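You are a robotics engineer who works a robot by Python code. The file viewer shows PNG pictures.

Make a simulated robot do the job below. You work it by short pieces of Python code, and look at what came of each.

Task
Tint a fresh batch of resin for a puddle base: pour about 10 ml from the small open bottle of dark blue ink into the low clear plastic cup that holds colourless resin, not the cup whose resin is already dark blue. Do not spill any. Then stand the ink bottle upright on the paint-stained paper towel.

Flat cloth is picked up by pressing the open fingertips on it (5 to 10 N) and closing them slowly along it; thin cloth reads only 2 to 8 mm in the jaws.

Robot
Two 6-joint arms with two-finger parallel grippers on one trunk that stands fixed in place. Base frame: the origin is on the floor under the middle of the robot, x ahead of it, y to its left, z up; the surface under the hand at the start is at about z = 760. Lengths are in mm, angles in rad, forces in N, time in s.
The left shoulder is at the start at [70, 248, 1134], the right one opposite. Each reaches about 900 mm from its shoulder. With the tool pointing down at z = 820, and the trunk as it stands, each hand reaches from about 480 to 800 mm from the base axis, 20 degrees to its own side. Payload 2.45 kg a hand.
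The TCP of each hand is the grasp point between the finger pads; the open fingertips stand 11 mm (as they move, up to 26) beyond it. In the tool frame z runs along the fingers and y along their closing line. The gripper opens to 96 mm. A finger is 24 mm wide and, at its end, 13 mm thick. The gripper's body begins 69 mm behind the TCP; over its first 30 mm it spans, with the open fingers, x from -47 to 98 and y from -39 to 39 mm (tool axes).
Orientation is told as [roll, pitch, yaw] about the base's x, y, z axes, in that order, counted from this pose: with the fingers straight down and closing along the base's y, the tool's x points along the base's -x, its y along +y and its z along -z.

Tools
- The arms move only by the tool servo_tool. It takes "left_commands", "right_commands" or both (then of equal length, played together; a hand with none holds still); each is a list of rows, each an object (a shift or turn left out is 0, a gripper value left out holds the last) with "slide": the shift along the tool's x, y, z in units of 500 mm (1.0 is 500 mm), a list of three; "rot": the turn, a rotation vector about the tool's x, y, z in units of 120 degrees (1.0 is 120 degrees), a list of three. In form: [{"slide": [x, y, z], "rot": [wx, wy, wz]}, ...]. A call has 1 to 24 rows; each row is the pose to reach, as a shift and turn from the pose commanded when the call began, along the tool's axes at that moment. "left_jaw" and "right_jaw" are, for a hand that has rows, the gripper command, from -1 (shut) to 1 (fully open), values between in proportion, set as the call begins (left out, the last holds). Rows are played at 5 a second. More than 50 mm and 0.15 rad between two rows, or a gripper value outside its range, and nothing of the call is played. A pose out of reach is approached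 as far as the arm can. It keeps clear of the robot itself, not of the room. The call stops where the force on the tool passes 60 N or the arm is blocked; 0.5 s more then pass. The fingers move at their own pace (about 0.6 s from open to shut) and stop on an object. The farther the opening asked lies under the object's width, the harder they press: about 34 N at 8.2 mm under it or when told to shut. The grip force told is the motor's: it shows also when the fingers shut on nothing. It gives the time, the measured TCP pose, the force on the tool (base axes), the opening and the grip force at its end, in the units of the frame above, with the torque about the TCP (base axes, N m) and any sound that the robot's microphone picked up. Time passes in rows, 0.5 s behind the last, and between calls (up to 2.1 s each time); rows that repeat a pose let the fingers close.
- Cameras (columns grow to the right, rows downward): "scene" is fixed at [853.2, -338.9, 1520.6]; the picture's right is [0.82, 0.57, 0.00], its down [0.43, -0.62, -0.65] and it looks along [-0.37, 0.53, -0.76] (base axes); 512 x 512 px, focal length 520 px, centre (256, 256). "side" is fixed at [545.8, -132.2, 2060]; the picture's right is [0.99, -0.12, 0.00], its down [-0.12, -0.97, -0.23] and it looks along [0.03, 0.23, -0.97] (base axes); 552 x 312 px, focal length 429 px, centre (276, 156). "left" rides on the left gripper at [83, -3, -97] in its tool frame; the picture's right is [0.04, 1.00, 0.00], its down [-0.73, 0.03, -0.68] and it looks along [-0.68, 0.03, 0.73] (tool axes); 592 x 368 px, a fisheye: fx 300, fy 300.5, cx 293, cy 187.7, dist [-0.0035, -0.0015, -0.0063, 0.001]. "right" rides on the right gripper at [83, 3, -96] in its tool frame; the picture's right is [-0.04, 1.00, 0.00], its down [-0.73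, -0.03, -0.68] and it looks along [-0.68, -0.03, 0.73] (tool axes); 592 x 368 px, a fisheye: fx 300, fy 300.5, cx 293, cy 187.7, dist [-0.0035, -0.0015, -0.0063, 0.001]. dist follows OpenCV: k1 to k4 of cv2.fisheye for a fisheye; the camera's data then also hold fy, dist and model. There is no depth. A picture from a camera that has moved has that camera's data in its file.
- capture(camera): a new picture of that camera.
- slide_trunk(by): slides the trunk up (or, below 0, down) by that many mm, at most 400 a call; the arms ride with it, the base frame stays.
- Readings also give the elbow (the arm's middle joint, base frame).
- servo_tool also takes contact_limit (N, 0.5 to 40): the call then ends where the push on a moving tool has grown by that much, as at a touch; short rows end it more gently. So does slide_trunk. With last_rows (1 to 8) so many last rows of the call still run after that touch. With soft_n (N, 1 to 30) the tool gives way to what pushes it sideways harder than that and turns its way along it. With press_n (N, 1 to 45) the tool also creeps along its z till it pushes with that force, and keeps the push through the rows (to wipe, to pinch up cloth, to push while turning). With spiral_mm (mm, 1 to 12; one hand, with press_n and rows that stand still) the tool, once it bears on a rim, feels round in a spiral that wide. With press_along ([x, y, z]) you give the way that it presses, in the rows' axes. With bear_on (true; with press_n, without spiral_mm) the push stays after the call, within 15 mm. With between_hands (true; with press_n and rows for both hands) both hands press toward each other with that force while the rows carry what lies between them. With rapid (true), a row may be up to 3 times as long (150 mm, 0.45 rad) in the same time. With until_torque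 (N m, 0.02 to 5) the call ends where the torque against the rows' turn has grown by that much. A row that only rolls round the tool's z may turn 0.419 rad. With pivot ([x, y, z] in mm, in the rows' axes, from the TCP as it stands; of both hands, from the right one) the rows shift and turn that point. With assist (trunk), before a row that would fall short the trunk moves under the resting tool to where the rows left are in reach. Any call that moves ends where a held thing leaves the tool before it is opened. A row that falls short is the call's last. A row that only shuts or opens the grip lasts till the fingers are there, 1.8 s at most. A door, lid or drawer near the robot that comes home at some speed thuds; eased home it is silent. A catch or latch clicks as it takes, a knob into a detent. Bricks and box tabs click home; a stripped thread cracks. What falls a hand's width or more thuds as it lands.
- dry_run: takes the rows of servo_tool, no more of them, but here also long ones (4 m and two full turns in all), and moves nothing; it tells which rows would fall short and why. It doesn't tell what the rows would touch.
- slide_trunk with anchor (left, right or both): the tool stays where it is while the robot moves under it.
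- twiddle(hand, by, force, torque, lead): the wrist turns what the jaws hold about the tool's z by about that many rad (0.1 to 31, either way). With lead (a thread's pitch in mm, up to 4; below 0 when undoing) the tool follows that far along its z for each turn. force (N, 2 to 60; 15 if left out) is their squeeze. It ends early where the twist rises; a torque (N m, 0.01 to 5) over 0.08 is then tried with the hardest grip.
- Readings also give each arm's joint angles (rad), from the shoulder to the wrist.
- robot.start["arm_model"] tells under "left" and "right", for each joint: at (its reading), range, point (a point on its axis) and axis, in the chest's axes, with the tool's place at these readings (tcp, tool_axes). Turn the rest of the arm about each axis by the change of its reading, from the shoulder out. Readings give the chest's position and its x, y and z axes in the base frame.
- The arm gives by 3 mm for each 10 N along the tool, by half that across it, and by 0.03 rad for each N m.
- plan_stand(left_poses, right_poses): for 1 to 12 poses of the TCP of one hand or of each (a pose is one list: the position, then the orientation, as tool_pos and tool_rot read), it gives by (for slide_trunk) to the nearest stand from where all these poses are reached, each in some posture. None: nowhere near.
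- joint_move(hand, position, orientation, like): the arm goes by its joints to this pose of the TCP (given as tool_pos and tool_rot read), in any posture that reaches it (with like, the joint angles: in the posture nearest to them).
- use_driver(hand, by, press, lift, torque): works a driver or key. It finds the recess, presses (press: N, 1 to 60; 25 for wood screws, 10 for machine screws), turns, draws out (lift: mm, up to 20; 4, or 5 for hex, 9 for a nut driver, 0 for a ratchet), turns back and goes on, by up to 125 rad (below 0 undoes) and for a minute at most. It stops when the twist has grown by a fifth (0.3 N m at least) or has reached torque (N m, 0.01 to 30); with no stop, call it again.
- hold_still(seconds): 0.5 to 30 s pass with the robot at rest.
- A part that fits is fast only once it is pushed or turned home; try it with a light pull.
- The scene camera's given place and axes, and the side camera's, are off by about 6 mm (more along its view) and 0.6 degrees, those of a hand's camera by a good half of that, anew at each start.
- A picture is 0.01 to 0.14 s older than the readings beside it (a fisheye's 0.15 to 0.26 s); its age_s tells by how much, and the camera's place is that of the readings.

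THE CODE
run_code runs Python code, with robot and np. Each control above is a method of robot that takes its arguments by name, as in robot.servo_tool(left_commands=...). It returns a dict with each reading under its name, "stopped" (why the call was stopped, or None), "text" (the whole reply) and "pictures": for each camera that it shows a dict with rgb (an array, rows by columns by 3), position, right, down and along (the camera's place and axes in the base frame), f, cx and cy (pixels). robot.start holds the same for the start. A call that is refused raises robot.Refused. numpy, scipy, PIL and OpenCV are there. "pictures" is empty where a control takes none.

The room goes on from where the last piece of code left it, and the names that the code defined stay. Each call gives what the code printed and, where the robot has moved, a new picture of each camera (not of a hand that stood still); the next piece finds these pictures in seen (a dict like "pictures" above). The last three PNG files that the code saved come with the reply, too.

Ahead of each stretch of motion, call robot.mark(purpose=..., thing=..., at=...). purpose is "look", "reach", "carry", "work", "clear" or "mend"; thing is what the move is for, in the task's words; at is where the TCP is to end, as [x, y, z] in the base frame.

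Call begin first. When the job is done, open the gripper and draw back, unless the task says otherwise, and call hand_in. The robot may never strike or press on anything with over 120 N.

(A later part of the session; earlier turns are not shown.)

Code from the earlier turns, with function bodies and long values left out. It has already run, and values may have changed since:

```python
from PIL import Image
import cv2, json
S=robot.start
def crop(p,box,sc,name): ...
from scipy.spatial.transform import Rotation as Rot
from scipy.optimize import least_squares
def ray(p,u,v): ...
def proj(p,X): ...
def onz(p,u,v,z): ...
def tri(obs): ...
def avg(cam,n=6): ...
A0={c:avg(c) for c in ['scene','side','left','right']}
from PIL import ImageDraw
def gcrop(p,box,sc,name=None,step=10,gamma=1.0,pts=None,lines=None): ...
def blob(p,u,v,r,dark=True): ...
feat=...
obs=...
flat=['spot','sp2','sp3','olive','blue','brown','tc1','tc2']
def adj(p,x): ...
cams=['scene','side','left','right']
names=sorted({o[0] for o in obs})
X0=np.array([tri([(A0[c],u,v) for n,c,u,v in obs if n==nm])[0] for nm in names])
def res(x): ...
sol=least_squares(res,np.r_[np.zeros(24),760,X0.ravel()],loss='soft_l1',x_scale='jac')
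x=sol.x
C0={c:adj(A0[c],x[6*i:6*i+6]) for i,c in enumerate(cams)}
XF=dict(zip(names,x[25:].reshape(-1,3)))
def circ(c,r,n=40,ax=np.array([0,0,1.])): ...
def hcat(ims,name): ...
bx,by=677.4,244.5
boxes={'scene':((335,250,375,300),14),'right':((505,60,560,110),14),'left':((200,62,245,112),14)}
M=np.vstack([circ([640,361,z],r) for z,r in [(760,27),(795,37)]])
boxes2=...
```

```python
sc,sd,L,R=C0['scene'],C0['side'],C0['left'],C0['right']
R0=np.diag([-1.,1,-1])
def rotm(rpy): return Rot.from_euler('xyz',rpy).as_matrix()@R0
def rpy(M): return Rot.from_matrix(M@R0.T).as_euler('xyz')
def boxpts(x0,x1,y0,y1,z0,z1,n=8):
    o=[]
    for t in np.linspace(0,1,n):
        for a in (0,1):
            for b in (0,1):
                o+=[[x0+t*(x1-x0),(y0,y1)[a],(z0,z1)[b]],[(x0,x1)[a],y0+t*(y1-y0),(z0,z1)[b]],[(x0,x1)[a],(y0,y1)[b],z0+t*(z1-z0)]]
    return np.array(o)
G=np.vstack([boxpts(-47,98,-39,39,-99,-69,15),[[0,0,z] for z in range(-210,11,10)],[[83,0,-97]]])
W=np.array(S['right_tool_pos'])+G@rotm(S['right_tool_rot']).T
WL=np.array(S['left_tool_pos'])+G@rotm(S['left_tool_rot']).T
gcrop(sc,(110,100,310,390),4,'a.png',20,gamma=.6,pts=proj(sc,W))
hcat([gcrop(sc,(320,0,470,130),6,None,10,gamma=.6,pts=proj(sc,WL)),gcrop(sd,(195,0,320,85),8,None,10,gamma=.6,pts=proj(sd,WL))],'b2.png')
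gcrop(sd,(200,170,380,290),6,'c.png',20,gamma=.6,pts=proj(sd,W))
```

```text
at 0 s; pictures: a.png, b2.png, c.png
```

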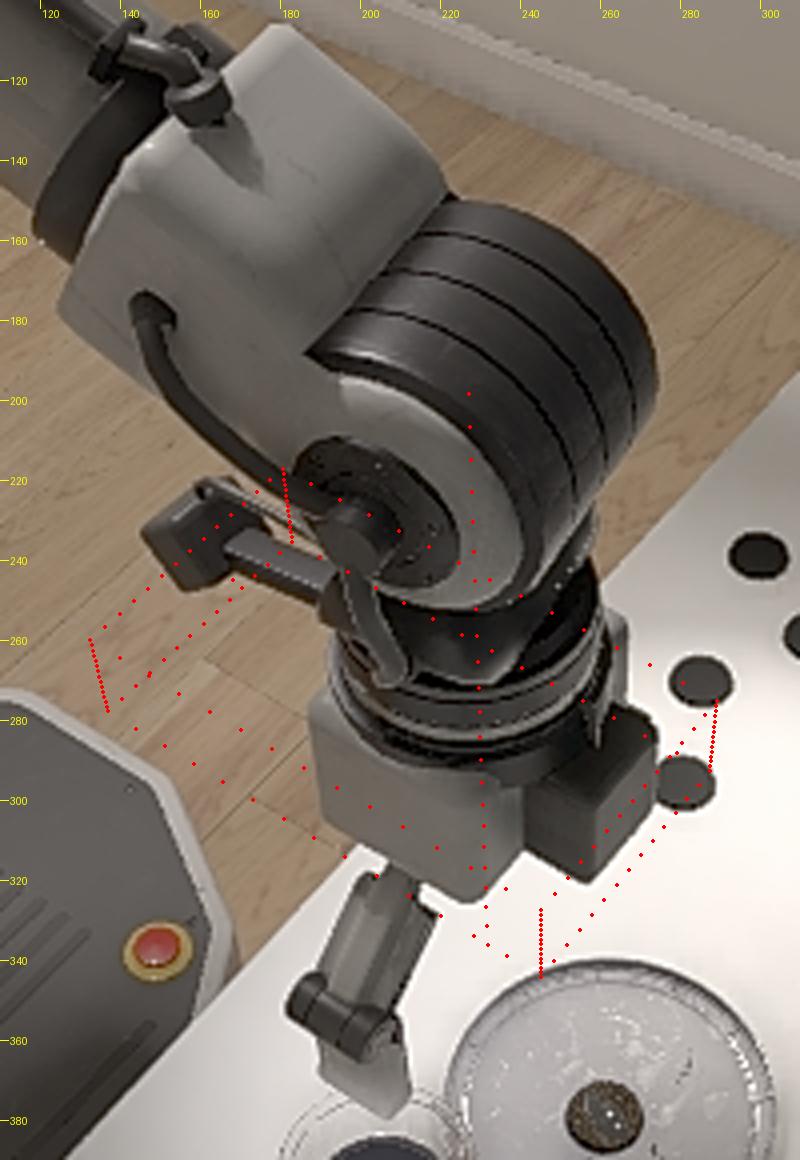

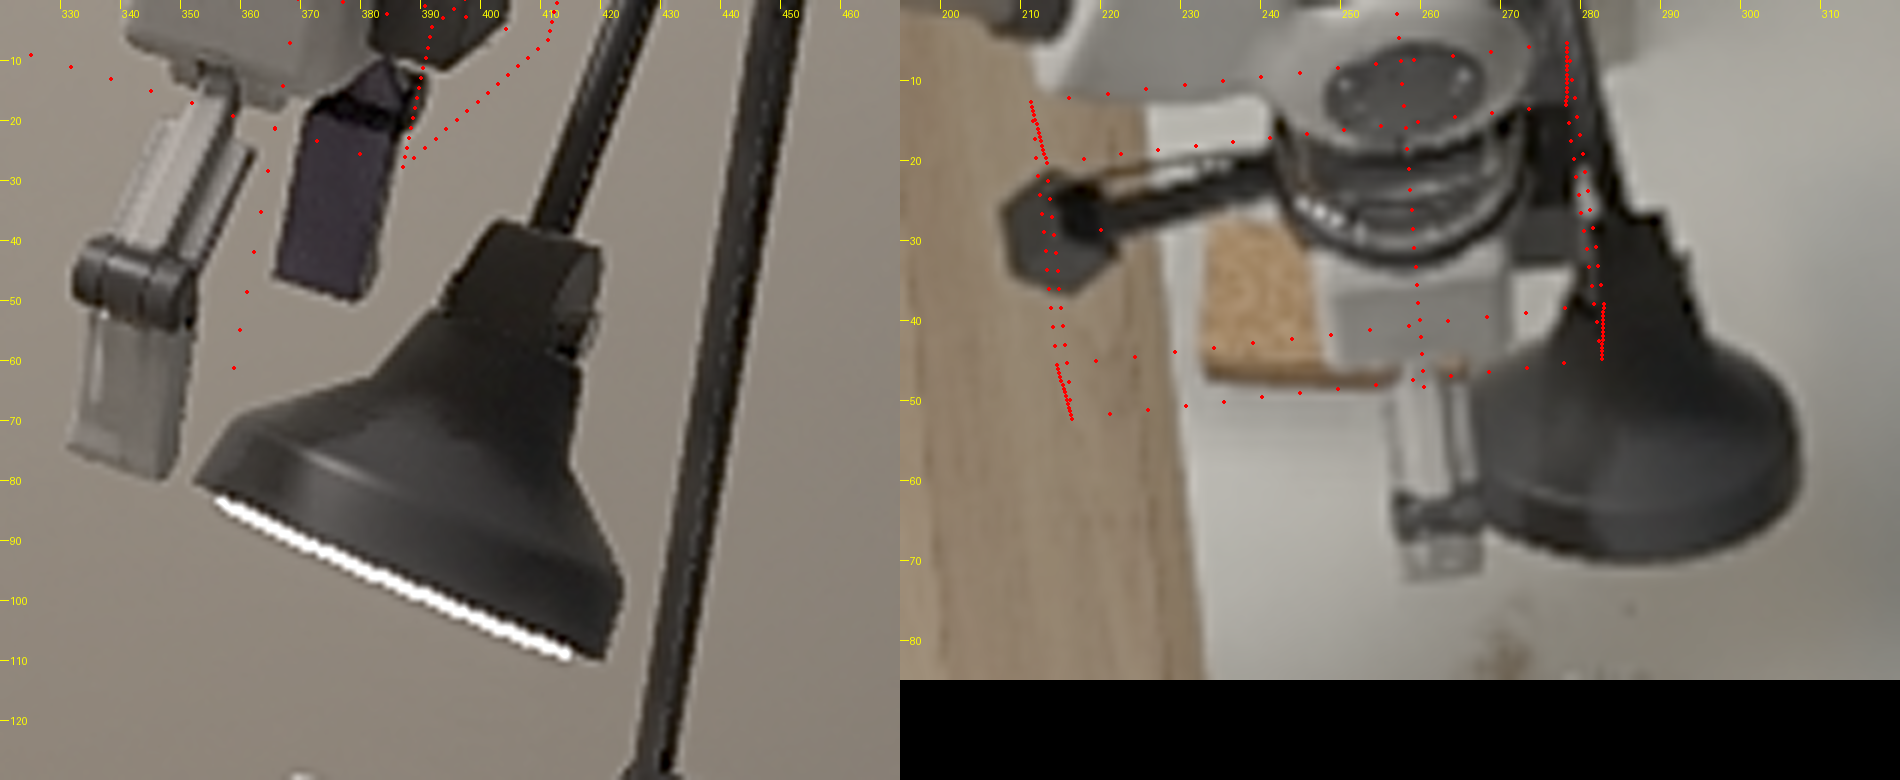

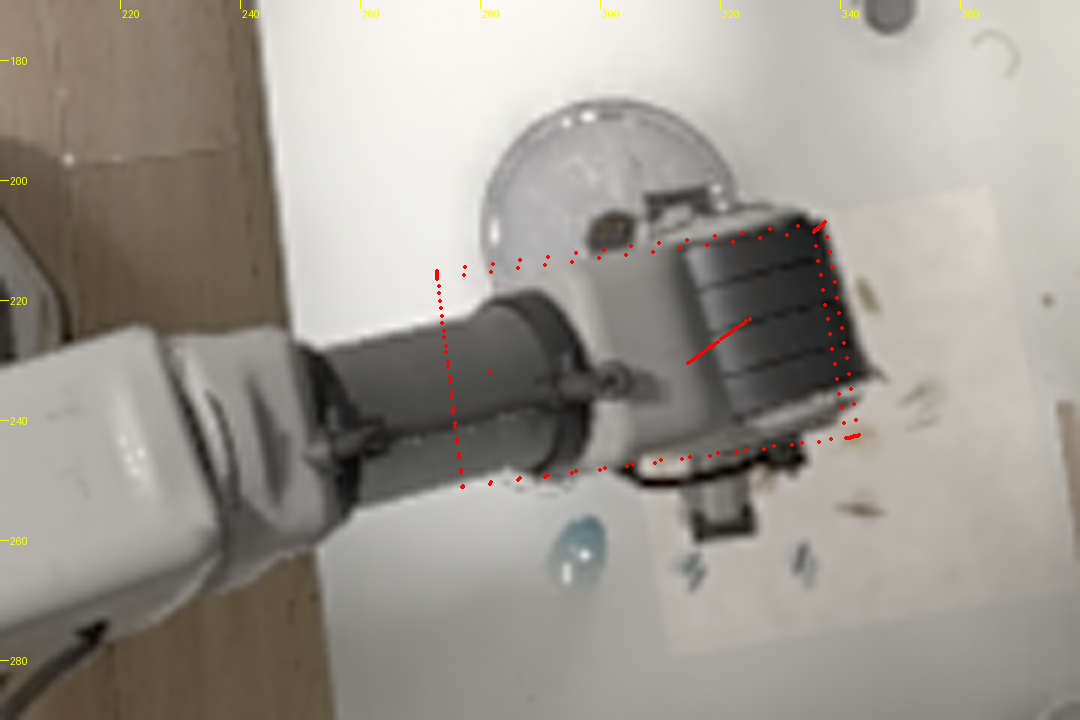

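```python
print('lamp top',tri([(sc,411,42),(sd,286,30),(L,313,290)]))
print('rim c',tri([(sc,387,95),(sd,287.5,59)]))
def lampM(c,ax):
    ax=np.array(ax,float);ax/=np.linalg.norm(ax)
    return np.vstack([circ(np.array(c)+ax*h,r,40,ax) for h,r in [(0,55),(18,53),(50,26),(70,19),(100,18)]])
LM=lampM([636,352,1030],[0.03,0.5,0.86])
hcat([gcrop(sc,(320,0,470,130),4,None,10,gamma=.6,pts=proj(sc,LM)),gcrop(sd,(245,0,320,85),6,None,10,gamma=.6,pts=proj(sd,LM)),gcrop(L,(150,110,400,350),2,None,50,gamma=.6,pts=proj(L,LM))],'a.png')
print('table edge',[onz(sd,u,v,760) for u,v in [(226,13),(243,187),(258,310)]])
print('towel',onz(R,220,171,760),onz(R,352.5,163.5,760),onz(R,186.5,43.5,760))
print('blue cup',tri([(sc,203.5,394),(L,53,60)]))
print('lid',tri([(sc,263,376),(L,100.5,71),(R,363,33)]),onz(sc,304,376,768),onz(R,363,85,768))
print('cap',tri([(sc,376.5,381.5),(sd,348,171.5)]),'big bottle',tri([(sc,433.5,315),(sd,359.5,132)]))
print('oven handle',tri([(sc,456,232),(sd,337,72)]),tri([(sc,446,258),(sd,334,82)]))
AM=S['arm_model']
CH=np.array(S['chest position']);CA=np.array(S['chest axes']).T
def fk(h,q,full=False,ch=None):
    m=AM[h];Rm=np.eye(3);t=np.zeros(3);pts=[];ch=CH if ch is None else ch
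    for i in range(7):
        p=np.array(m['point'][i]);a=np.array(m['axis'][i]);pts.append(Rm@p+t)
        if np.linalg.norm(a)<.5: continue
        Ri=Rot.from_rotvec(a/np.linalg.norm(a)*(q[i]-m['at'][i])).as_matrix()
        t=Rm@(p-Ri@p)+t;Rm=Rm@Ri
    P_=ch+CA@(Rm@np.array(m['tcp'])+t);M_=CA@Rm@np.array(m['tool_axes']).T
    if full: return P_,M_,ch+np.array(pts)@CA.T
    return P_,M_
idx=[0,1,3,4,5,6]
def ik(h,p,M,q0):
    rg=np.array(AM[h]['range'])[idx]
    def f(x):
        q=np.zeros(7);q[idx]=x;a,b=fk(h,q)
        return np.r_[a-p,200*Rot.from_matrix(b@M.T).as_rotvec()]
    s=least_squares(f,np.clip(np.array(q0)[idx],rg[:,0]+1e-4,rg[:,1]-1e-4),bounds=(rg[:,0],rg[:,1]))
    q=np.zeros(7);q[idx]=s.x;return q,np.linalg.norm(s.fun)
print(fk('left',S['left_joint angles'],True))
```

```text
lamp top (array([ 633.14,  372.14, 1160.66]), array([6.53, 2.11, 8.48]))
rim c (array([ 633.3 ,  329.14, 1103.99]), array([0.16, 0.16]))
table edge [array([479.45, 689.  , 760.  ]), array([474.01,  90.1 , 760.  ]), array([ 479.23, -269.76,  760.  ])]
towel [ 842.44 -196.75  760.  ] [836.15   1.87 760.  ] [ 644.6  -204.21  760.  ]
blue cup (array([595.1, -83.8, 789. ]), array([0.62, 0.62]))
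lid (array([644.11,   3.61, 760.9 ]), array([1.57, 0.7 , 1.95])) [699.32  39.77 768.  ] [708.02   4.13 768.  ]
cap (array([799.  ,  96.71, 769.82]), array([0.1, 0.1])) big bottle (array([829.67, 188.52, 871.76]), array([1.11, 1.11]))
oven handle (array([794.95, 383.17, 866.02]), array([1.71, 1.71])) (array([795.93, 380.85, 798.78]), array([0.01, 0.01]))
(array([ 566.3 ,  352.75, 1140.34]), array([[-1.,  0.,  0.],
       [ 0.,  1.,  0.],
       [-0.,  0., -1.]]), array([[  70.34,  176.19, 1135.42],
       [  70.35,  248.49, 1135.43],
       [ 121.46,  275.71, 1232.18],
       [ 268.26,  339.28, 1443.28],
       [ 371.42,  348.58, 1431.22],
       [ 565.43,  352.58, 1346.94],
       [ 565.71,  352.57, 1291.94]]))
at 0 s; pictures: a.png
```

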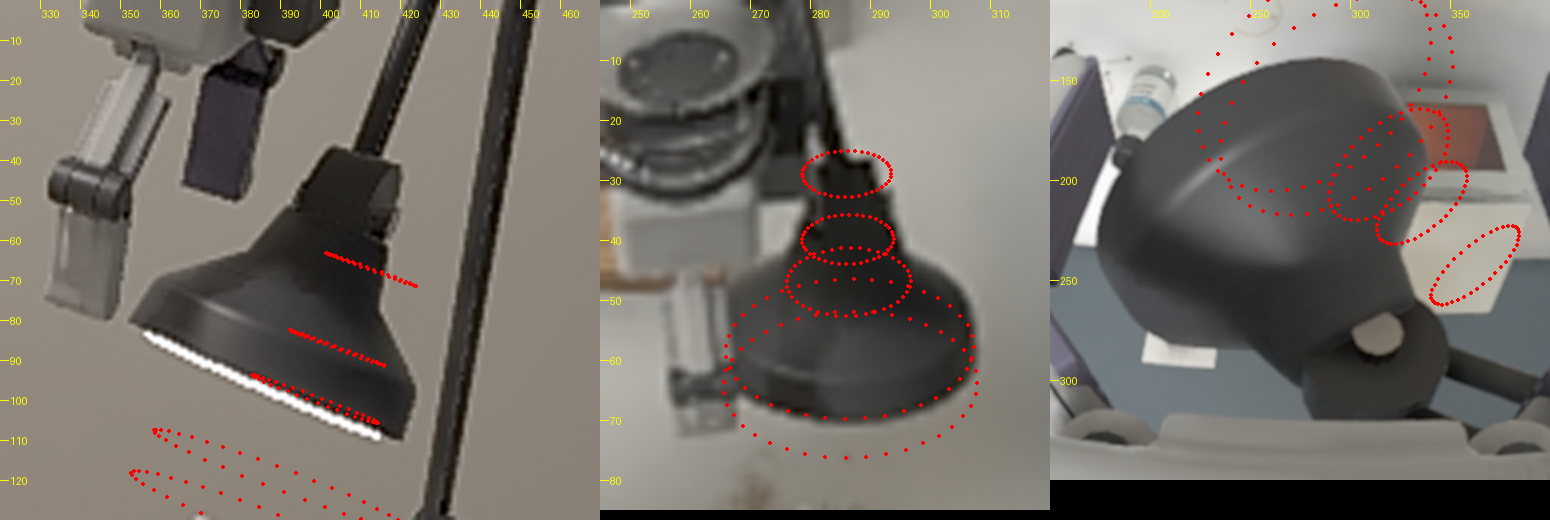

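```python
from scipy.spatial import cKDTree
from scipy.interpolate import CubicSpline, PchipInterpolator
from scipy.spatial.transform import Slerp
D=np.radians
def Rz(a): return Rot.from_euler('z',D(a)).as_matrix()
def Rgrasp(head,p): return Rz(head)@Rot.from_euler('y',-D(90-p)).as_matrix()@R0
lax=np.array([0,.52,.854]);lc=np.array([633,329,1104.])
LAMP=np.vstack([circ(lc+lax*h,r,60,lax) for h,r in [(0,53),(8,53),(16,52),(25,44),(35,33),(45,25),(60,20),(75,20),(88,18)]]
   +[circ(np.array([633,372,1165])+t*np.array([0,150,130]),9,12,np.array([0,150,130.])) for t in np.linspace(0,1,30)]
   +[circ(np.array([633,690,780])+t*np.array([0,-168,515]),10,12) for t in np.linspace(0,1,50)])
def hand_pts(op):
    e=11+ (96-op)/96*20 if op>40 else 25; e=min(e,26); o=[]
    for s in (-1,1):
        o.append(boxpts(-12,12,s*op/2,s*(op/2+13),e-38,e,5))
        o.append(boxpts(-13,13,s*(op/2+5),s*(op/2+22),e-47,e-31,4))
        for t in np.linspace(0,1,5):
            y=(op/2+22)*(1-t)+38*t; z=(e-40)*(1-t)-69*t; o.append([[-12,s*y,z],[0,s*y,z],[12,s*y,z]])
    o+= [boxpts(-23,23,-39,39,-112,-69,8),boxpts(-47,-23,-22,22,-108,-75,5),boxpts(75,104,-16,16,-122,-93,5),boxpts(30,80,-10,10,-128,-112,5)]
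    o+= [circ([0,0,z],36,16) for z in (-120,-135,-150,-165)]
    return np.vstack(o)
def arm_clear(h,q,tree):
    _,_,pt=fk(h,q,True); seg=np.vstack([np.linspace(pt[3],pt[4],5),np.linspace(pt[4],pt[5],10)])
    return tree.query(seg)[0].min()-58, pt
LT=cKDTree(LAMP)
gcrop(sc,(320,0,470,180),4,'a.png',10,gamma=.6,pts=proj(sc,LAMP[::3]))
PITCH=45
p0=np.array(S['left_tool_pos']);M0=rotm(S['left_tool_rot']);Mg=Rgrasp(0,PITCH)
def bez(P,t):
    P=[np.array(p,float) for p in P]
    while len(P)>1: P=[a*(1-t)+b*t for a,b in zip(P[:-1],P[1:])]
    return P[0]
def ease(t): return t*t*(3-2*t)
pre=np.array([605,244.5,803.])
N=22
sl=Slerp([0,1],Rot.from_matrix([M0,Mg]))
path1=[(bez([p0,[480,335,1130],[500,245,860],pre],ease(t)),sl(ease(t)).as_matrix()) for t in np.arange(1,N+1)/N]
q=np.array(S['left_joint angles']);HP=hand_pts(96)
print('start clear',LT.query(p0+HP@M0.T)[0].min())
for p,M in path1:
    q,e=ik('left',p,M,q); Wp=p+HP@M.T
    print(p,q,round(e,1),'lamp',round(LT.query(Wp)[0].min()),round(arm_clear('left',q,LT)[0]),'zmin',round(Wp[:,2].min()))
qg=q
GOFF=8; AG=28
def bottle_in_tool(): # origin = bottom centre, axes = base axes at grasp
    tcp=np.array([0,0,AG])-GOFF*Mg[:,2]; return tcp
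cup=np.array([640,361,795.]);CT=cKDTree(np.vstack([circ(cup,37,120),circ(cup,34,120),circ(cup-[0,0,8],33,120)]))
def pourpose(phi,az,th,lip,tcpb=None,H=70,rl=10):
    tcpb=bottle_in_tool() if tcpb is None else tcpb
    ub=Rz(phi)@[1,0,0]
    B=Rz(az-phi)@Rot.from_rotvec(np.cross([0,0,1],ub)*D(th)).as_matrix()
    o=np.array(lip)-B@(ub*rl+[0,0,H])
    return o+B@tcpb,B@Mg,o,B
H34=hand_pts(34)
for phi in (90,75,60,45):
  for az in (70,90,110,130):
    u=Rz(az)@[1,0,0];q=qg;out=[]
    for th in (0,30,58,70,85):
        p,M,o,B=pourpose(phi,az,th,cup-10*u+[0,0,35]);q,e=ik('left',p,M,q);Wp=p+H34@M.T
        if th>50: out.append((round(CT.query(Wp)[0].min()),round(Wp[:,2].min())))
    c,pt=arm_clear('left',q,LT)
    print(phi,az,out,q,round(e,1),'wrist',pt[5].round(),'lamp',round(c))
```

```text
start clear 6.386610245849021
[ 569.47  353.26 1135.67] [ 2.64  0.25  0.    1.49 -0.23 -1.15 -0.02] 0.0 lamp 8 93 zmin 1125
[ 564.92  352.19 1134.97] [ 2.66  0.25  0.    1.52 -0.24 -1.12 -0.01] 0.0 lamp 12 96 zmin 1124
[ 558.09  350.24 1132.94] [ 2.69  0.25  0.    1.57 -0.25 -1.08  0.  ] 0.0 lamp 18 101 zmin 1121
[ 549.8   347.22 1128.58] [ 2.72  0.26  0.    1.64 -0.27 -1.01  0.02] 0.0 lamp 25 107 zmin 1117
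[ 540.87  342.93 1120.9 ] [ 2.75  0.27  0.    1.72 -0.29 -0.93  0.05] 0.0 lamp 35 114 zmin 1109
[ 532.15  337.25 1109.11] [ 2.78  0.27  0.    1.81 -0.32 -0.84  0.09] 0.0 lamp 46 118 zmin 1096
[ 524.43  330.19 1092.79] [ 2.79  0.27  0.    1.9  -0.36 -0.72  0.13] 0.0 lamp 54 119 zmin 1080
[ 518.36  321.85 1071.94] [ 2.79  0.27  0.    1.99 -0.41 -0.58  0.2 ] 0.0 lamp 48 120 zmin 1058
[ 514.47  312.5  1047.  ] [ 2.76  0.26  0.    2.08 -0.5  -0.43  0.3 ] 0.0 lamp 45 116 zmin 1033
[ 513.13  302.49 1018.84] [ 2.72  0.24  0.    2.15 -0.68 -0.27  0.49] 0.0 lamp 48 108 zmin 1004
[514.51 292.26 988.6 ] [ 2.65  0.2   0.    2.2  -1.27 -0.13  1.11] 0.0 lamp 60 103 zmin 974
[518.61 282.29 957.65] [ 2.56  0.16  0.    2.24 -2.57 -0.16  2.43] 0.0 lamp 76 101 zmin 943
[525.25 273.01 927.4 ] [ 2.47  0.11  0.    2.23 -2.86 -0.25  2.77] 8.0 lamp 94 99 zmin 912
[534.07 264.83 899.15] [ 2.37  0.02  0.    2.19 -2.86 -0.33  2.86] 21.1 lamp 116 100 zmin 883
[544.58 258.03 873.97] [ 2.28 -0.06  0.    2.16 -2.86 -0.43  2.95] 27.9 lamp 136 109 zmin 858
[556.15 252.74 852.61] [ 2.2  -0.1   0.    2.13 -2.86 -0.53  3.  ] 30.3 lamp 152 114 zmin 837
[568.05 248.97 835.44] [ 2.13 -0.11  0.    2.08 -2.86 -0.59  3.  ] 31.1 lamp 164 112 zmin 819
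[579.5  246.56 822.44] [ 2.08 -0.12  0.    2.04 -2.86 -0.63  3.  ] 31.3 lamp 173 109 zmin 806
[589.68 245.25 813.25] [ 2.04 -0.12  0.    2.   -2.86 -0.67  3.  ] 31.2 lamp 180 107 zmin 797
[597.8  244.68 807.32] [ 2.02 -0.12  0.    1.97 -2.86 -0.69  3.  ] 30.9 lamp 185 105 zmin 791
[603.12 244.52 804.05] [ 2.   -0.12  0.    1.95 -2.86 -0.7   3.  ] 30.8 lamp 187 103 zmin 788
[605.  244.5 803. ] [ 2.   -0.12  0.    1.95 -2.86 -0.7   3.  ] 30.7 lamp 188 103 zmin 787
90 70 [(1, 780), (1, 789), (4, 798)] [ 1.63  0.53  0.    1.22 -1.69  1.52  1.91] 0.0 wrist [531. 505. 850.] lamp 117
90 90 [(1, 780), (1, 789), (4, 798)] [ 1.7   0.51  0.    1.49 -1.32  1.4   1.68] 0.0 wrist [488. 459. 850.] lamp 117
90 110 [(1, 780), (1, 789), (4, 798)] [ 1.73  0.42  0.    1.67 -0.85  1.43  1.5 ] 0.0 wrist [464. 402. 849.] lamp 94
90 130 [(1, 780), (1, 789), (4, 798)] [ 1.73  0.26  0.    1.74 -0.34  1.52  1.46] 0.0 wrist [460. 339. 849.] lamp 66
75 70 [(2, 780), (1, 790), (6, 801)] [ 1.75  0.55  0.    1.31 -1.81  1.31  2.13] 0.0 wrist [535. 500. 889.] lamp 109
75 90 [(2, 780), (1, 790), (6, 801)] [ 1.82  0.53  0.    1.57 -1.39  1.16  1.89] 0.0 wrist [493. 456. 889.] lamp 115
75 110 [(2, 780), (1, 790), (6, 801)] [ 1.84  0.44  0.    1.74 -0.87  1.19  1.68] 0.0 wrist [470. 400. 889.] lamp 94
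75 130 [(2, 780), (1, 790), (6, 801)] [ 1.83  0.28  0.    1.81 -0.34  1.29  1.63] 0.0 wrist [467. 340. 889.] lamp 63
60 70 [(3, 782), (2, 790), (10, 800)] [ 1.84  0.54  0.    1.35 -1.96  1.13  2.41] 0.0 wrist [548. 492. 925.] lamp 99
60 90 [(3, 782), (2, 790), (10, 800)] [ 1.91  0.54  0.    1.59 -1.51  0.94  2.18] 0.0 wrist [509. 453. 925.] lamp 103
60 110 [(3, 782), (2, 790), (10, 800)] [ 1.93  0.46  0.    1.75 -0.94  0.93  1.92] 0.0 wrist [485. 402. 925.] lamp 88
60 130 [(3, 782), (2, 790), (10, 800)] [ 1.93  0.31  0.    1.83 -0.39  1.03  1.82] 0.0 wrist [480. 347. 925.] lamp 63
45 70 [(3, 784), (4, 790), (16, 800)] [ 1.89  0.51  0.    1.33 -2.15  1.03  2.76] 0.0 wrist [570. 481. 956.] lamp 79
45 90 [(3, 784), (5, 790), (16, 800)] [ 1.96  0.51  0.    1.55 -1.74  0.79  2.59] 0.0 wrist [533. 450. 956.] lamp 81
45 110 [(3, 784), (4, 790), (16, 800)] [ 1.99  0.46  0.    1.71 -1.13  0.7   2.29] 0.0 wrist [509. 408. 956.] lamp 72
45 130 [(3, 784), (4, 790), (16, 800)] [ 2.    0.34  0.    1.8  -0.52  0.75  2.09] 0.0 wrist [501. 360. 956.] lamp 55
at 0 s; pictures: a.png
```

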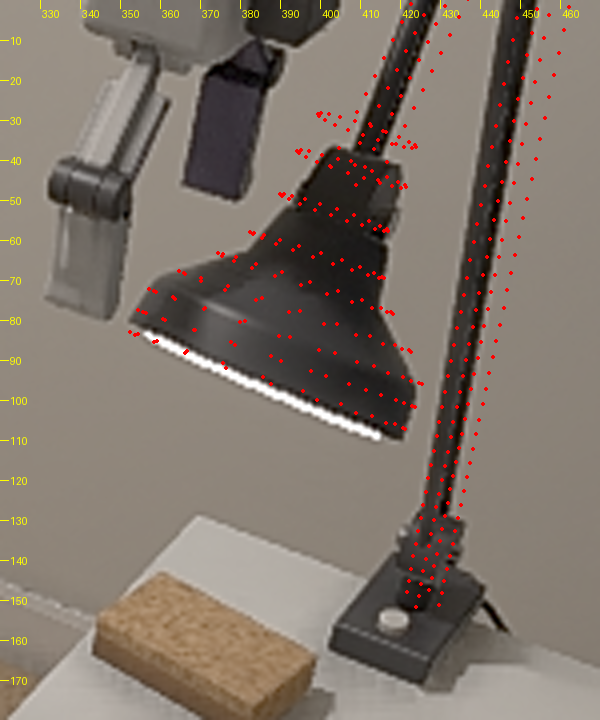

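```python
PROF=[(0,16),(2,17),(12,17),(24,17),(36,17),(46,17),(52,13),(56,12.5),(60,10.5),(70,10.5)]
BP=np.vstack([circ([0,0,z],r,36) for z,r in PROF])
def cup_clear(Wp):
    r=np.hypot(Wp[:,0]-cup[0],Wp[:,1]-cup[1]); dz=Wp[:,2]-cup[2]
    return np.hypot(np.maximum(r-37,0),np.maximum(dz,0)).min()
Lm={k:(M0.T@(L[k]-(p0 if k=='position' else 0))) for k in ['position','right','down','along']}
def camat(p,M,base=None,Lm_=None):
    c=dict(L if base is None else base); m=Lm if Lm_ is None else Lm_
    for k in m: c[k]=M@m[k]+(p if k=='position' else 0)
    return c
def render(c,p,M,o,B,lip,size=(592,368)):
    im=np.full((size[1],size[0],3),200,np.uint8)
    def poly(X,col,fill=False):
        uv=proj(c,X).astype(np.int32)
        if fill: cv2.fillConvexPoly(im,cv2.convexHull(uv),col)
        else: cv2.polylines(im,[uv],True,col,1)
    poly(circ([640,361,772],28),(0,0,255),True);poly(circ(cup,37),(0,0,0))
    poly(np.array([lip,[lip[0],lip[1],772]]),(255,0,0))
    for i in range(len(PROF)-1): poly(o+BP[36*i:36*i+72]@B.T,(0,160,160),True)
    for s in (-1,1):
        poly(p+boxpts(-12,12,s*17,s*30,-13,25)@M.T,(90,60,110),True)
        poly(p+boxpts(-12,12,s*20,s*39,-69,-8)@M.T,(90,90,90),True)
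    poly(p+boxpts(-23,23,-39,39,-105,-69)@M.T,(120,120,120),True)
    return Image.fromarray(im)
ims=[]
qg=ik('left',np.array([bx,by,760])+bottle_in_tool(),Mg,[2,0,0,1.8,0,.5,0])[0];print(qg)
for phi,az in ((75,100),(60,110),(45,120),(30,135),(15,150)):
    u=Rz(az)@[1,0,0];out=[];q=qg
    for th in (30,45,55,65,75,85):
        for hgt in range(10,90):
            p,M,o,B=pourpose(phi,az,th,cup-12*u+[0,0,hgt])
            if cup_clear(np.vstack([p+H34@M.T,o+BP@B.T]))>6: break
        out.append(hgt);q,e=ik('left',p,M,q)
        if th==75:
            ims.append(render(camat(p,M),p,M,o,B,cup-12*u+[0,0,hgt]))
    c,pt=arm_clear('left',q,LT)
    print(phi,az,out,q,round(e,1),pt[5],c)
o=Image.new('RGB',(592*3,368*2))
for i,im in enumerate(ims): o.paste(im,(592*(i%3),368*(i//3)))
o.save('a.png')
```

```text
[ 1.93 -0.01  0.    1.73  0.01  0.58  0.  ]
75 100 [71, 62, 53, 43, 39, 36] [ 1.83  0.5   0.    1.67 -1.13  1.15  1.77] 0.0 [479.51 427.21 889.63] 105.5023249291344
60 110 [70, 61, 54, 46, 35, 32] [ 1.92  0.45  0.    1.75 -0.93  0.94  1.92] 0.0 [485.79 400.53 922.09] 86.26617615291741
45 120 [68, 58, 54, 44, 28, 20] [ 1.96  0.39  0.    1.74 -0.81  0.74  2.17] 0.0 [503.53 382.85 941.4 ] 63.99556552805073
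30 135 [68, 55, 51, 26, 19, 16] [ 1.99  0.33  0.    1.7   2.47 -0.54 -0.66] 0.0 [526.29 367.39 961.52] 39.404136920170146
15 150 [68, 51, 40, 26, 19, 16] [ 2.    0.32  0.    1.63  2.42 -0.38 -0.2 ] 0.0 [547.94 368.77 976.61] 21.62368924778805
at 0 s; pictures: a.png
```

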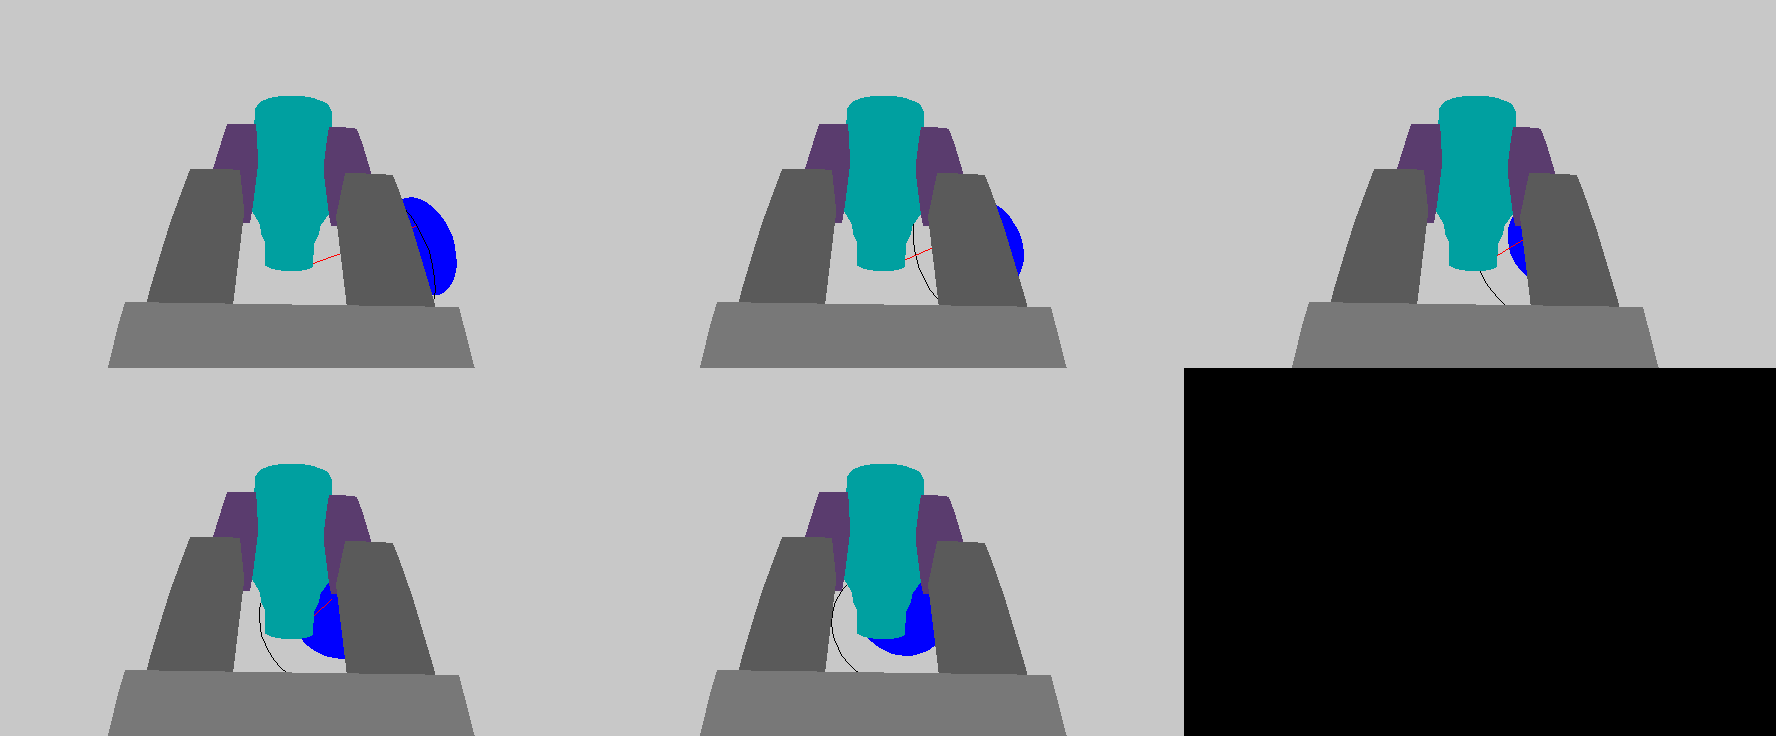

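```python
def rows_for(path,p,M):
    return [dict(slide=(M.T@(a-p)/500).tolist(),rot=(Rot.from_matrix(M.T@b).as_rotvec()/D(120)).tolist()) for a,b in path]
def steps(path,p,M):
    pp=[(p,M)]+list(path)
    return max(np.linalg.norm(a[0]-b[0]) for a,b in zip(pp[:-1],pp[1:])),max(Rot.from_matrix(a[1].T@b[1]).magnitude() for a,b in zip(pp[:-1],pp[1:]))
qs=ik('left',p0,M0,S['left_joint angles'])[0]
qpre=ik('left',pre,Mg,qg)[0];print(qs,qpre)
def trap(t,a=0.25):
    v=1/(1-a)
    return v*t*t/(2*a) if t<a else (1-v*(1-t)**2/(2*a) if t>1-a else v*(t-a/2))
N=20;path1=[];q=qs.copy()
for t in np.arange(1,N+1)/N:
    s=trap(t);pt_=bez([p0,[490,335,1135],[510,245,860],pre],s)
    w=1-(1-s)**1.25
    qw=qs+(qpre-qs)*w
    def f(x):
        qq=qw.copy();qq[[0,1,3]]=x;return fk('left',qq)[0]-pt_
    q=qw.copy();q[[0,1,3]]=least_squares(f,qw[[0,1,3]]).x
    p,M=fk('left',q);M=Rot.from_matrix(M).as_matrix();path1.append((p,M));Wp=p+HP@M.T
    print(p,np.degrees(rpy(M)),q,'lamp',round(LT.query(Wp)[0].min()),round(arm_clear('left',q,LT)[0]),'zmin',round(Wp[:,2].min()),'cup',round(cup_clear(Wp)))
print(steps(path1,p0,M0))
print(robot.dry_run(left_commands=rows_for(path1,p0,M0))['text'])
```

```text
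[ 2.64  0.24  0.    1.47 -0.23 -1.16 -0.03] [ 1.99 -0.01  0.    1.98  0.01  0.78  0.01]
[ 569.49  353.22 1135.75] [-0.56 -0.63  0.04] [ 2.65  0.25  0.    1.49 -0.23 -1.14 -0.03] lamp 8 92 zmin 1124 cup 331
[ 564.83  351.96 1135.16] [-2.1  -2.49  0.25] [ 2.68  0.27  0.    1.54 -0.22 -1.09 -0.02] lamp 12 94 zmin 1121 cup 330
[ 557.59  349.52 1132.8 ] [-4.86 -5.47  0.84] [ 2.72  0.3   0.    1.61 -0.21 -1.01 -0.02] lamp 19 97 zmin 1116 cup 326
[ 548.57  345.41 1126.78] [-9.15 -9.3   2.22] [ 2.77  0.36  0.    1.71 -0.2  -0.9  -0.02] lamp 27 102 zmin 1105 cup 318
[ 538.85  339.09 1114.83] [-15.46 -13.42   5.06] [ 2.82  0.44  0.    1.82 -0.18 -0.76 -0.02] lamp 36 107 zmin 1086 cup 302
[ 530.51  330.96 1096.71] [-23.12 -16.56   9.57] [ 2.84  0.55  0.    1.93 -0.16 -0.61 -0.02] lamp 46 115 zmin 1061 cup 279
[ 524.7   321.93 1074.34] [-29.83 -18.03  14.68] [ 2.84  0.63  0.    2.02 -0.15 -0.46 -0.01] lamp 55 125 zmin 1033 cup 254
[ 521.38  312.27 1048.59] [-32.6  -18.66  18.53] [ 2.8   0.66  0.    2.1  -0.13 -0.32 -0.01] lamp 50 129 zmin 1005 cup 229
[ 520.5   302.29 1020.34] [-29.72 -19.91  19.34] [ 2.74  0.6   0.    2.15 -0.11 -0.17 -0.01] lamp 49 115 zmin 979 cup 206
[522.01 292.26 990.48] [-23.03 -22.11  16.97] [ 2.65  0.47  0.    2.19 -0.09 -0.03 -0.01] lamp 57 101 zmin 954 cup 184
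[525.87 282.48 959.86] [-15.63 -24.59  12.82] [ 2.56  0.33  0.    2.21 -0.08  0.1  -0.  ] lamp 70 92 zmin 930 cup 161
[532.04 273.22 929.36] [ -9.49 -27.03   8.47] [ 2.46  0.21  0.    2.21 -0.06  0.23 -0.  ] lamp 86 90 zmin 905 cup 137
[540.45 264.77 899.87] [ -5.19 -29.57   4.86] [ 2.36  0.12  0.    2.2  -0.05  0.35  0.  ] lamp 109 96 zmin 880 cup 112
[551.08 257.42 872.25] [ -2.5  -32.44   2.3 ] [ 2.27  0.06  0.    2.17 -0.03  0.47  0.  ] lamp 129 99 zmin 854 cup 87
[563.87 251.46 847.39] [ -0.98 -35.73   0.73] [ 2.18  0.02  0.    2.13 -0.02  0.57  0.  ] lamp 148 98 zmin 831 cup 64
[577.19 247.52 828.08] [ -0.28 -39.02   0.02] [ 2.1   0.    0.    2.08 -0.01  0.66  0.01] lamp 165 95 zmin 812 cup 46
[588.72 245.52 815.51] [ -0.03 -41.73  -0.15] [ 2.05 -0.01  0.    2.04  0.    0.72  0.01] lamp 176 91 zmin 799 cup 34
[597.56 244.73 808.02] [  0.02 -43.65  -0.1 ] [ 2.01 -0.01  0.    2.01  0.    0.76  0.01] lamp 183 88 zmin 792 cup 28
[603.11 244.52 804.17] [  0.01 -44.71  -0.03] [ 2.   -0.01  0.    1.99  0.01  0.78  0.01] lamp 187 86 zmin 788 cup 24
[605.  244.5 803. ] [ -0. -45.   0.] [ 1.99 -0.01  0.    1.98  0.01  0.78  0.01] lamp 188 85 zmin 787 cup 23
(np.float64(32.45838645618535), 0.14698061983969263)
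every row is in reach
at 0 s; pictures: scene, side
```

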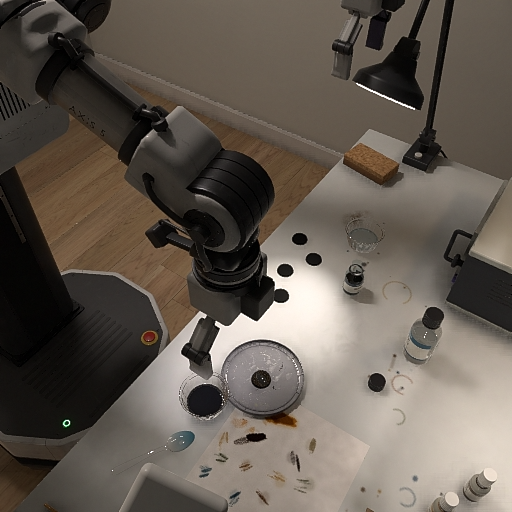

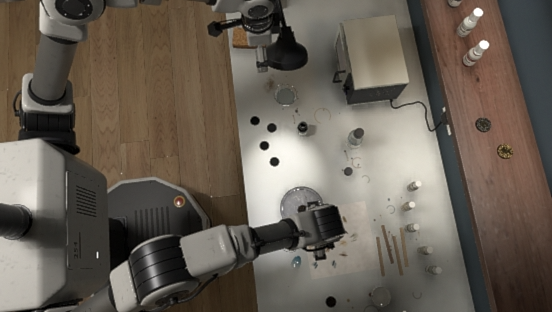

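```python
N=20;path1=[];q=qs.copy()
for t in np.arange(1,N+1)/N:
    s=trap(t);pt_=bez([p0,[490,335,1135],[510,245,860],pre],s)
    qw=qs+(qpre-qs)*s
    qw[5]=qs[5]+(qpre[5]-qs[5])*(1-(1-s)**1.3)
    def f(x):
        qq=qw.copy();qq[[0,3]]=x;return (fk('left',qq)[0]-pt_)[[0,2]]
    q=qw.copy();q[[0,3]]=least_squares(f,qw[[0,3]]).x
    p,M=fk('left',q);M=Rot.from_matrix(M).as_matrix();path1.append((p,M));Wp=p+HP@M.T
    print(p,np.degrees(rpy(M)),q,'lamp',round(LT.query(Wp)[0].min()),round(arm_clear('left',q,LT)[0]),'zmin',round(Wp[:,2].min()),'cup',round(cup_clear(Wp)))
print(steps(path1,p0,M0))
print(robot.dry_run(left_commands=rows_for(path1,p0,M0))['text'])
CUP0=adj(avg('scene',16),x[0:6]); SIDE0=adj(avg('side',16),x[6:12]); XCAL=x.copy()
```

```text
[ 569.49  351.24 1135.75] [-0.15 -0.54 -0.21] [ 2.65  0.24  0.    1.49 -0.23 -1.14 -0.03] lamp 9 94 zmin 1124 cup 331
[ 564.83  344.36 1135.16] [-0.4  -2.15 -0.79] [ 2.67  0.24  0.    1.54 -0.23 -1.09 -0.02] lamp 16 102 zmin 1123 cup 331
[ 557.59  333.54 1132.8 ] [-0.76 -4.73 -1.62] [ 2.71  0.23  0.    1.62 -0.22 -1.01 -0.02] lamp 27 113 zmin 1120 cup 329
[ 548.57  319.74 1126.78] [-1.19 -8.1  -2.5 ] [ 2.76  0.22  0.    1.73 -0.21 -0.89 -0.02] lamp 26 123 zmin 1113 cup 324
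[ 538.85  304.24 1114.83] [ -1.66 -11.95  -3.24] [ 2.79  0.2   0.    1.84 -0.19 -0.75 -0.02] lamp 27 129 zmin 1100 cup 313
[ 530.51  289.9  1096.71] [ -2.13 -15.55  -3.59] [ 2.81  0.18  0.    1.95 -0.18 -0.59 -0.02] lamp 34 134 zmin 1081 cup 296
[ 524.7   278.47 1074.34] [ -2.55 -18.48  -3.52] [ 2.8   0.17  0.    2.05 -0.16 -0.44 -0.02] lamp 46 132 zmin 1058 cup 276
[ 521.38  269.74 1048.59] [ -2.89 -20.84  -3.13] [ 2.77  0.15  0.    2.12 -0.14 -0.29 -0.01] lamp 50 122 zmin 1031 cup 252
[ 520.5   263.42 1020.34] [ -3.1  -22.78  -2.53] [ 2.71  0.13  0.    2.17 -0.13 -0.15 -0.01] lamp 53 113 zmin 1003 cup 227
[522.01 259.13 990.48] [ -3.15 -24.52  -1.82] [ 2.64  0.11  0.    2.21 -0.11 -0.01 -0.01] lamp 65 105 zmin 972 cup 199
[525.87 256.45 959.86] [ -3.01 -26.27  -1.11] [ 2.55  0.1   0.    2.22 -0.1   0.13 -0.01] lamp 77 100 zmin 942 cup 171
[532.04 254.87 929.36] [ -2.7  -28.22  -0.51] [ 2.46  0.08  0.    2.22 -0.08  0.25 -0.  ] lamp 94 98 zmin 911 cup 143
[540.45 253.87 899.87] [ -2.26 -30.5   -0.05] [ 2.36  0.06  0.    2.2  -0.06  0.37 -0.  ] lamp 114 102 zmin 882 cup 115
[551.08 252.96 872.25] [ -1.73 -33.2    0.21] [ 2.27  0.05  0.    2.17 -0.05  0.49  0.  ] lamp 132 102 zmin 855 cup 88
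[563.87 251.66 847.39] [ -1.18 -36.33   0.3 ] [ 2.17  0.03  0.    2.13 -0.03  0.59  0.  ] lamp 149 99 zmin 830 cup 63
[577.19 249.85 828.08] [ -0.7  -39.45   0.25] [ 2.1   0.01  0.    2.09 -0.02  0.67  0.  ] lamp 164 94 zmin 811 cup 44
[588.72 247.87 815.51] [ -0.36 -41.99   0.16] [ 2.05  0.    0.    2.04 -0.01  0.73  0.01] lamp 176 90 zmin 799 cup 33
[597.56 246.12 808.02] [ -0.15 -43.76   0.07] [ 2.01 -0.01  0.    2.01  0.    0.76  0.01] lamp 183 88 zmin 792 cup 26
[603.11 244.92 804.17] [ -0.04 -44.73   0.02] [ 2.   -0.01  0.    1.99  0.01  0.78  0.01] lamp 187 86 zmin 788 cup 24
[605.  244.5 803. ] [ -0. -45.   0.] [ 1.99 -0.01  0.    1.98  0.01  0.78  0.01] lamp 188 85 zmin 787 cup 23
(np.float64(31.149903061811923), 0.06912090723251946)
every row is in reach
at 0 s; pictures: scene, side
```

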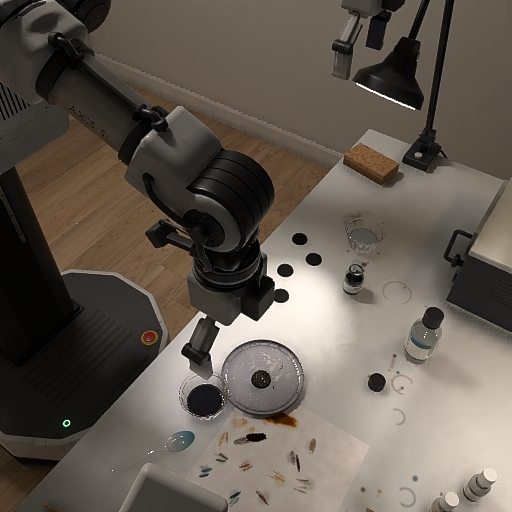

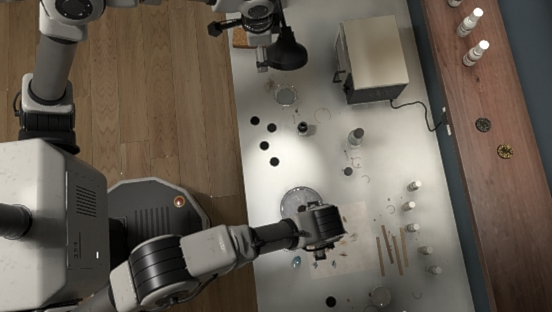

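```python
CMD={'left':(p0,M0),'right':(np.array(S['right_tool_pos']),rotm(S['right_tool_rot']))}
def go(path,h='left',**kw):
    p,M=CMD[h]; st=steps(path,p,M); assert st[0]<50 and st[1]<0.15,st
    r=robot.servo_tool(**{h+'_commands':rows_for(path,p,M)},**kw)
    CMD[h]=path[-1] if not r['stopped'] else (np.array(r[h+'_tool_pos']),rotm(r[h+'_tool_rot']))
    print(r['text']); return r
robot.mark(purpose='reach',thing='small open bottle of dark blue ink',at=pre.tolist())
r=go(path1)
```

```text
time_s: 5.1
left_tool_pos: [603.9, 242.3, 803.7]
left_tool_rot: [0.001, -0.781, -0.002]
left_wrist_force: [-0.9, -0.1, -0.2]
left_wrist_torque: [-0.02, -0.02, -0.01]
left_opening: 96.0
left_finger_force: 0.1
left_joint angles: [2.005, -0.021, 0.0, 2.011, 0.01, 0.791, 0.009]
left_elbow: [425.9, 236.8, 1266.9]
right_tool_pos: [649.7, -79.5, 1006.2]
right_tool_rot: [-0.002, 0.003, 0.0]
right_wrist_force: [-0.2, 0.0, 0.0]
right_wrist_torque: [0.01, 0.01, 0.0]
right_opening: 95.8
right_finger_force: 0.2
right_joint angles: [2.271, -0.33, 0.0, 1.189, 0.239, -1.066, 0.14]
right_elbow: [359.9, -124.2, 1341.4]
left joints allow a turn about the tool's z of: [2.967, -2.967]
trunk travel left (down, up): [-619.0, 221.0]
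chest position: [5.0, 1.3, 1133.4]
chest axes: [[1.0, 0.0, -0.0045], [0.0, 1.0, -0.0006], [0.0045, 0.0006, 1.0]]
at 5 s; pictures: scene, left, side
```

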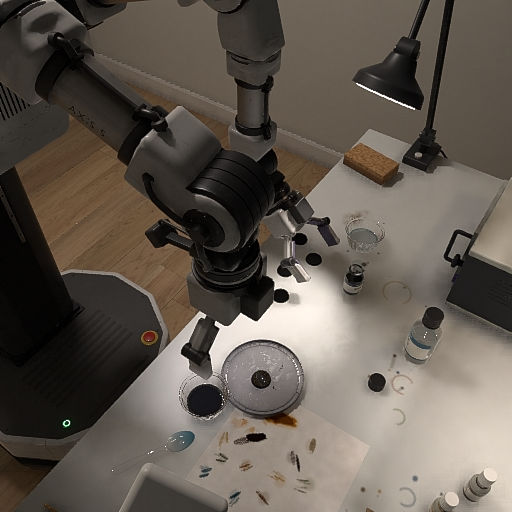

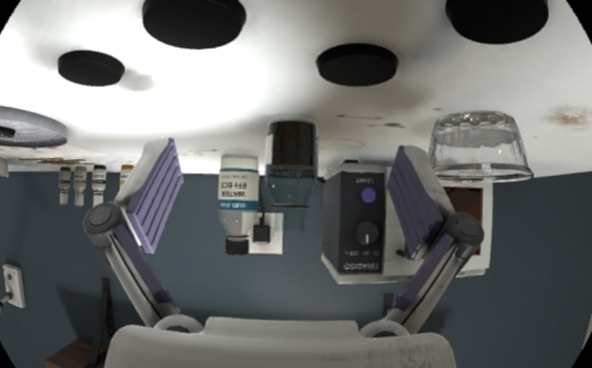

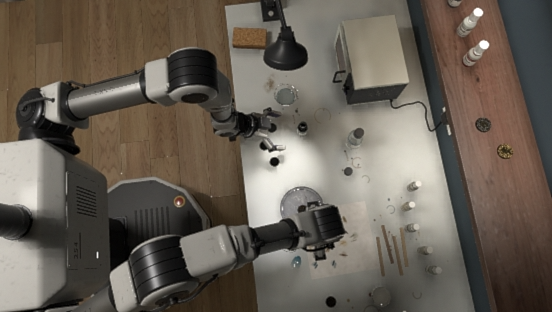

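```python
def leftavg(n=10):
    rs=[robot.capture(camera='left') for _ in range(n)]
    r=rs[-1];p=dict(r['pictures']['left'])
    p['f32']=np.mean([q['pictures']['left']['rgb'].astype(np.float32) for q in rs],0)
    return p,rs
raw,rs=leftavg(12)
print(rs[-1]['text'],rs[-1].keys())
Ln={k:(M0.T@(A0['left'][k]-(p0 if k=='position' else 0))) for k in ['position','right','down','along']}
def pose_from_cam(c):
    A=np.array([c[k] for k in ['right','down','along']]).T;Bm=np.array([Ln[k] for k in ['right','down','along']]).T
    M=Rot.from_matrix(A@np.linalg.inv(Bm)).as_matrix();return c['position']-M@Ln['position'],M
pc,Mc=pose_from_cam(raw);print(pc,rpy(Mc))
V1=camat(pc,Mc,raw);V1pose=(pc,Mc);print(V1['position'])
def rectify(c,o,eu,ev,ur,vr,s=12,gamma=.6,name=None,pts=None,gain=1):
    U,V=np.meshgrid(np.arange(ur[0],ur[1],1/s),np.arange(vr[1],vr[0],-1/s))
    X=np.array(o)+U.reshape(-1,1)*np.array(eu)+V.reshape(-1,1)*np.array(ev)
    uv=(proj(c,X)-.5).astype(np.float32).reshape(*U.shape,2)
    a=cv2.remap(c['f32'],uv[...,0],uv[...,1],cv2.INTER_CUBIC)
    im=Image.fromarray(np.clip(255*(np.clip(a*gain,0,255)/255)**gamma,0,255).astype(np.uint8));d=ImageDraw.Draw(im)
    for u in range(int(np.ceil(ur[0]/5)*5),int(ur[1]),5):
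        xx=(u-ur[0])*s;d.line([(xx,0),(xx,8)],fill='yellow');d.text((xx+2,8),str(u),fill='yellow')
    for v in range(int(np.ceil(vr[0]/5)*5),int(vr[1]),5):
        yy=(vr[1]-v)*s;d.line([(0,yy),(8,yy)],fill='yellow');d.text((10,yy-5),str(v),fill='yellow')
    if pts is not None:
        n=np.cross(eu,ev)
        for P_ in pts:
            dd=P_-c['position'];Q=c['position']+dd*((np.array(o)-c['position'])@n)/(dd@n)-o
            xx=(Q@eu-ur[0])*s;yy=(vr[1]-Q@ev)*s;d.ellipse([xx-1,yy-1,xx+1,yy+1],fill='red')
    if name: im.save(name)
    return im,a
im,a=rectify(V1,[bx,by,759.6],[0,-1,0],[0,0,1],(-30,30),(-10,80),12,name='a.png')
d=cup-V1['position'];d[2]=0;d/=np.linalg.norm(d)
im,a=rectify(V1,[640,361,759.6],np.cross(d,[0,0,1]),[0,0,1],(-45,45),(-15,50),12,name='b.png',gamma=.9)
```

```text
taken dict_keys(['stopped', 'text', 'taken', 'pictures'])
[602.99 244.43 805.39] [ 0.   -0.78 -0.  ]
[478.05 241.65 813.67]
at 5 s; pictures: a.png, b.png
```

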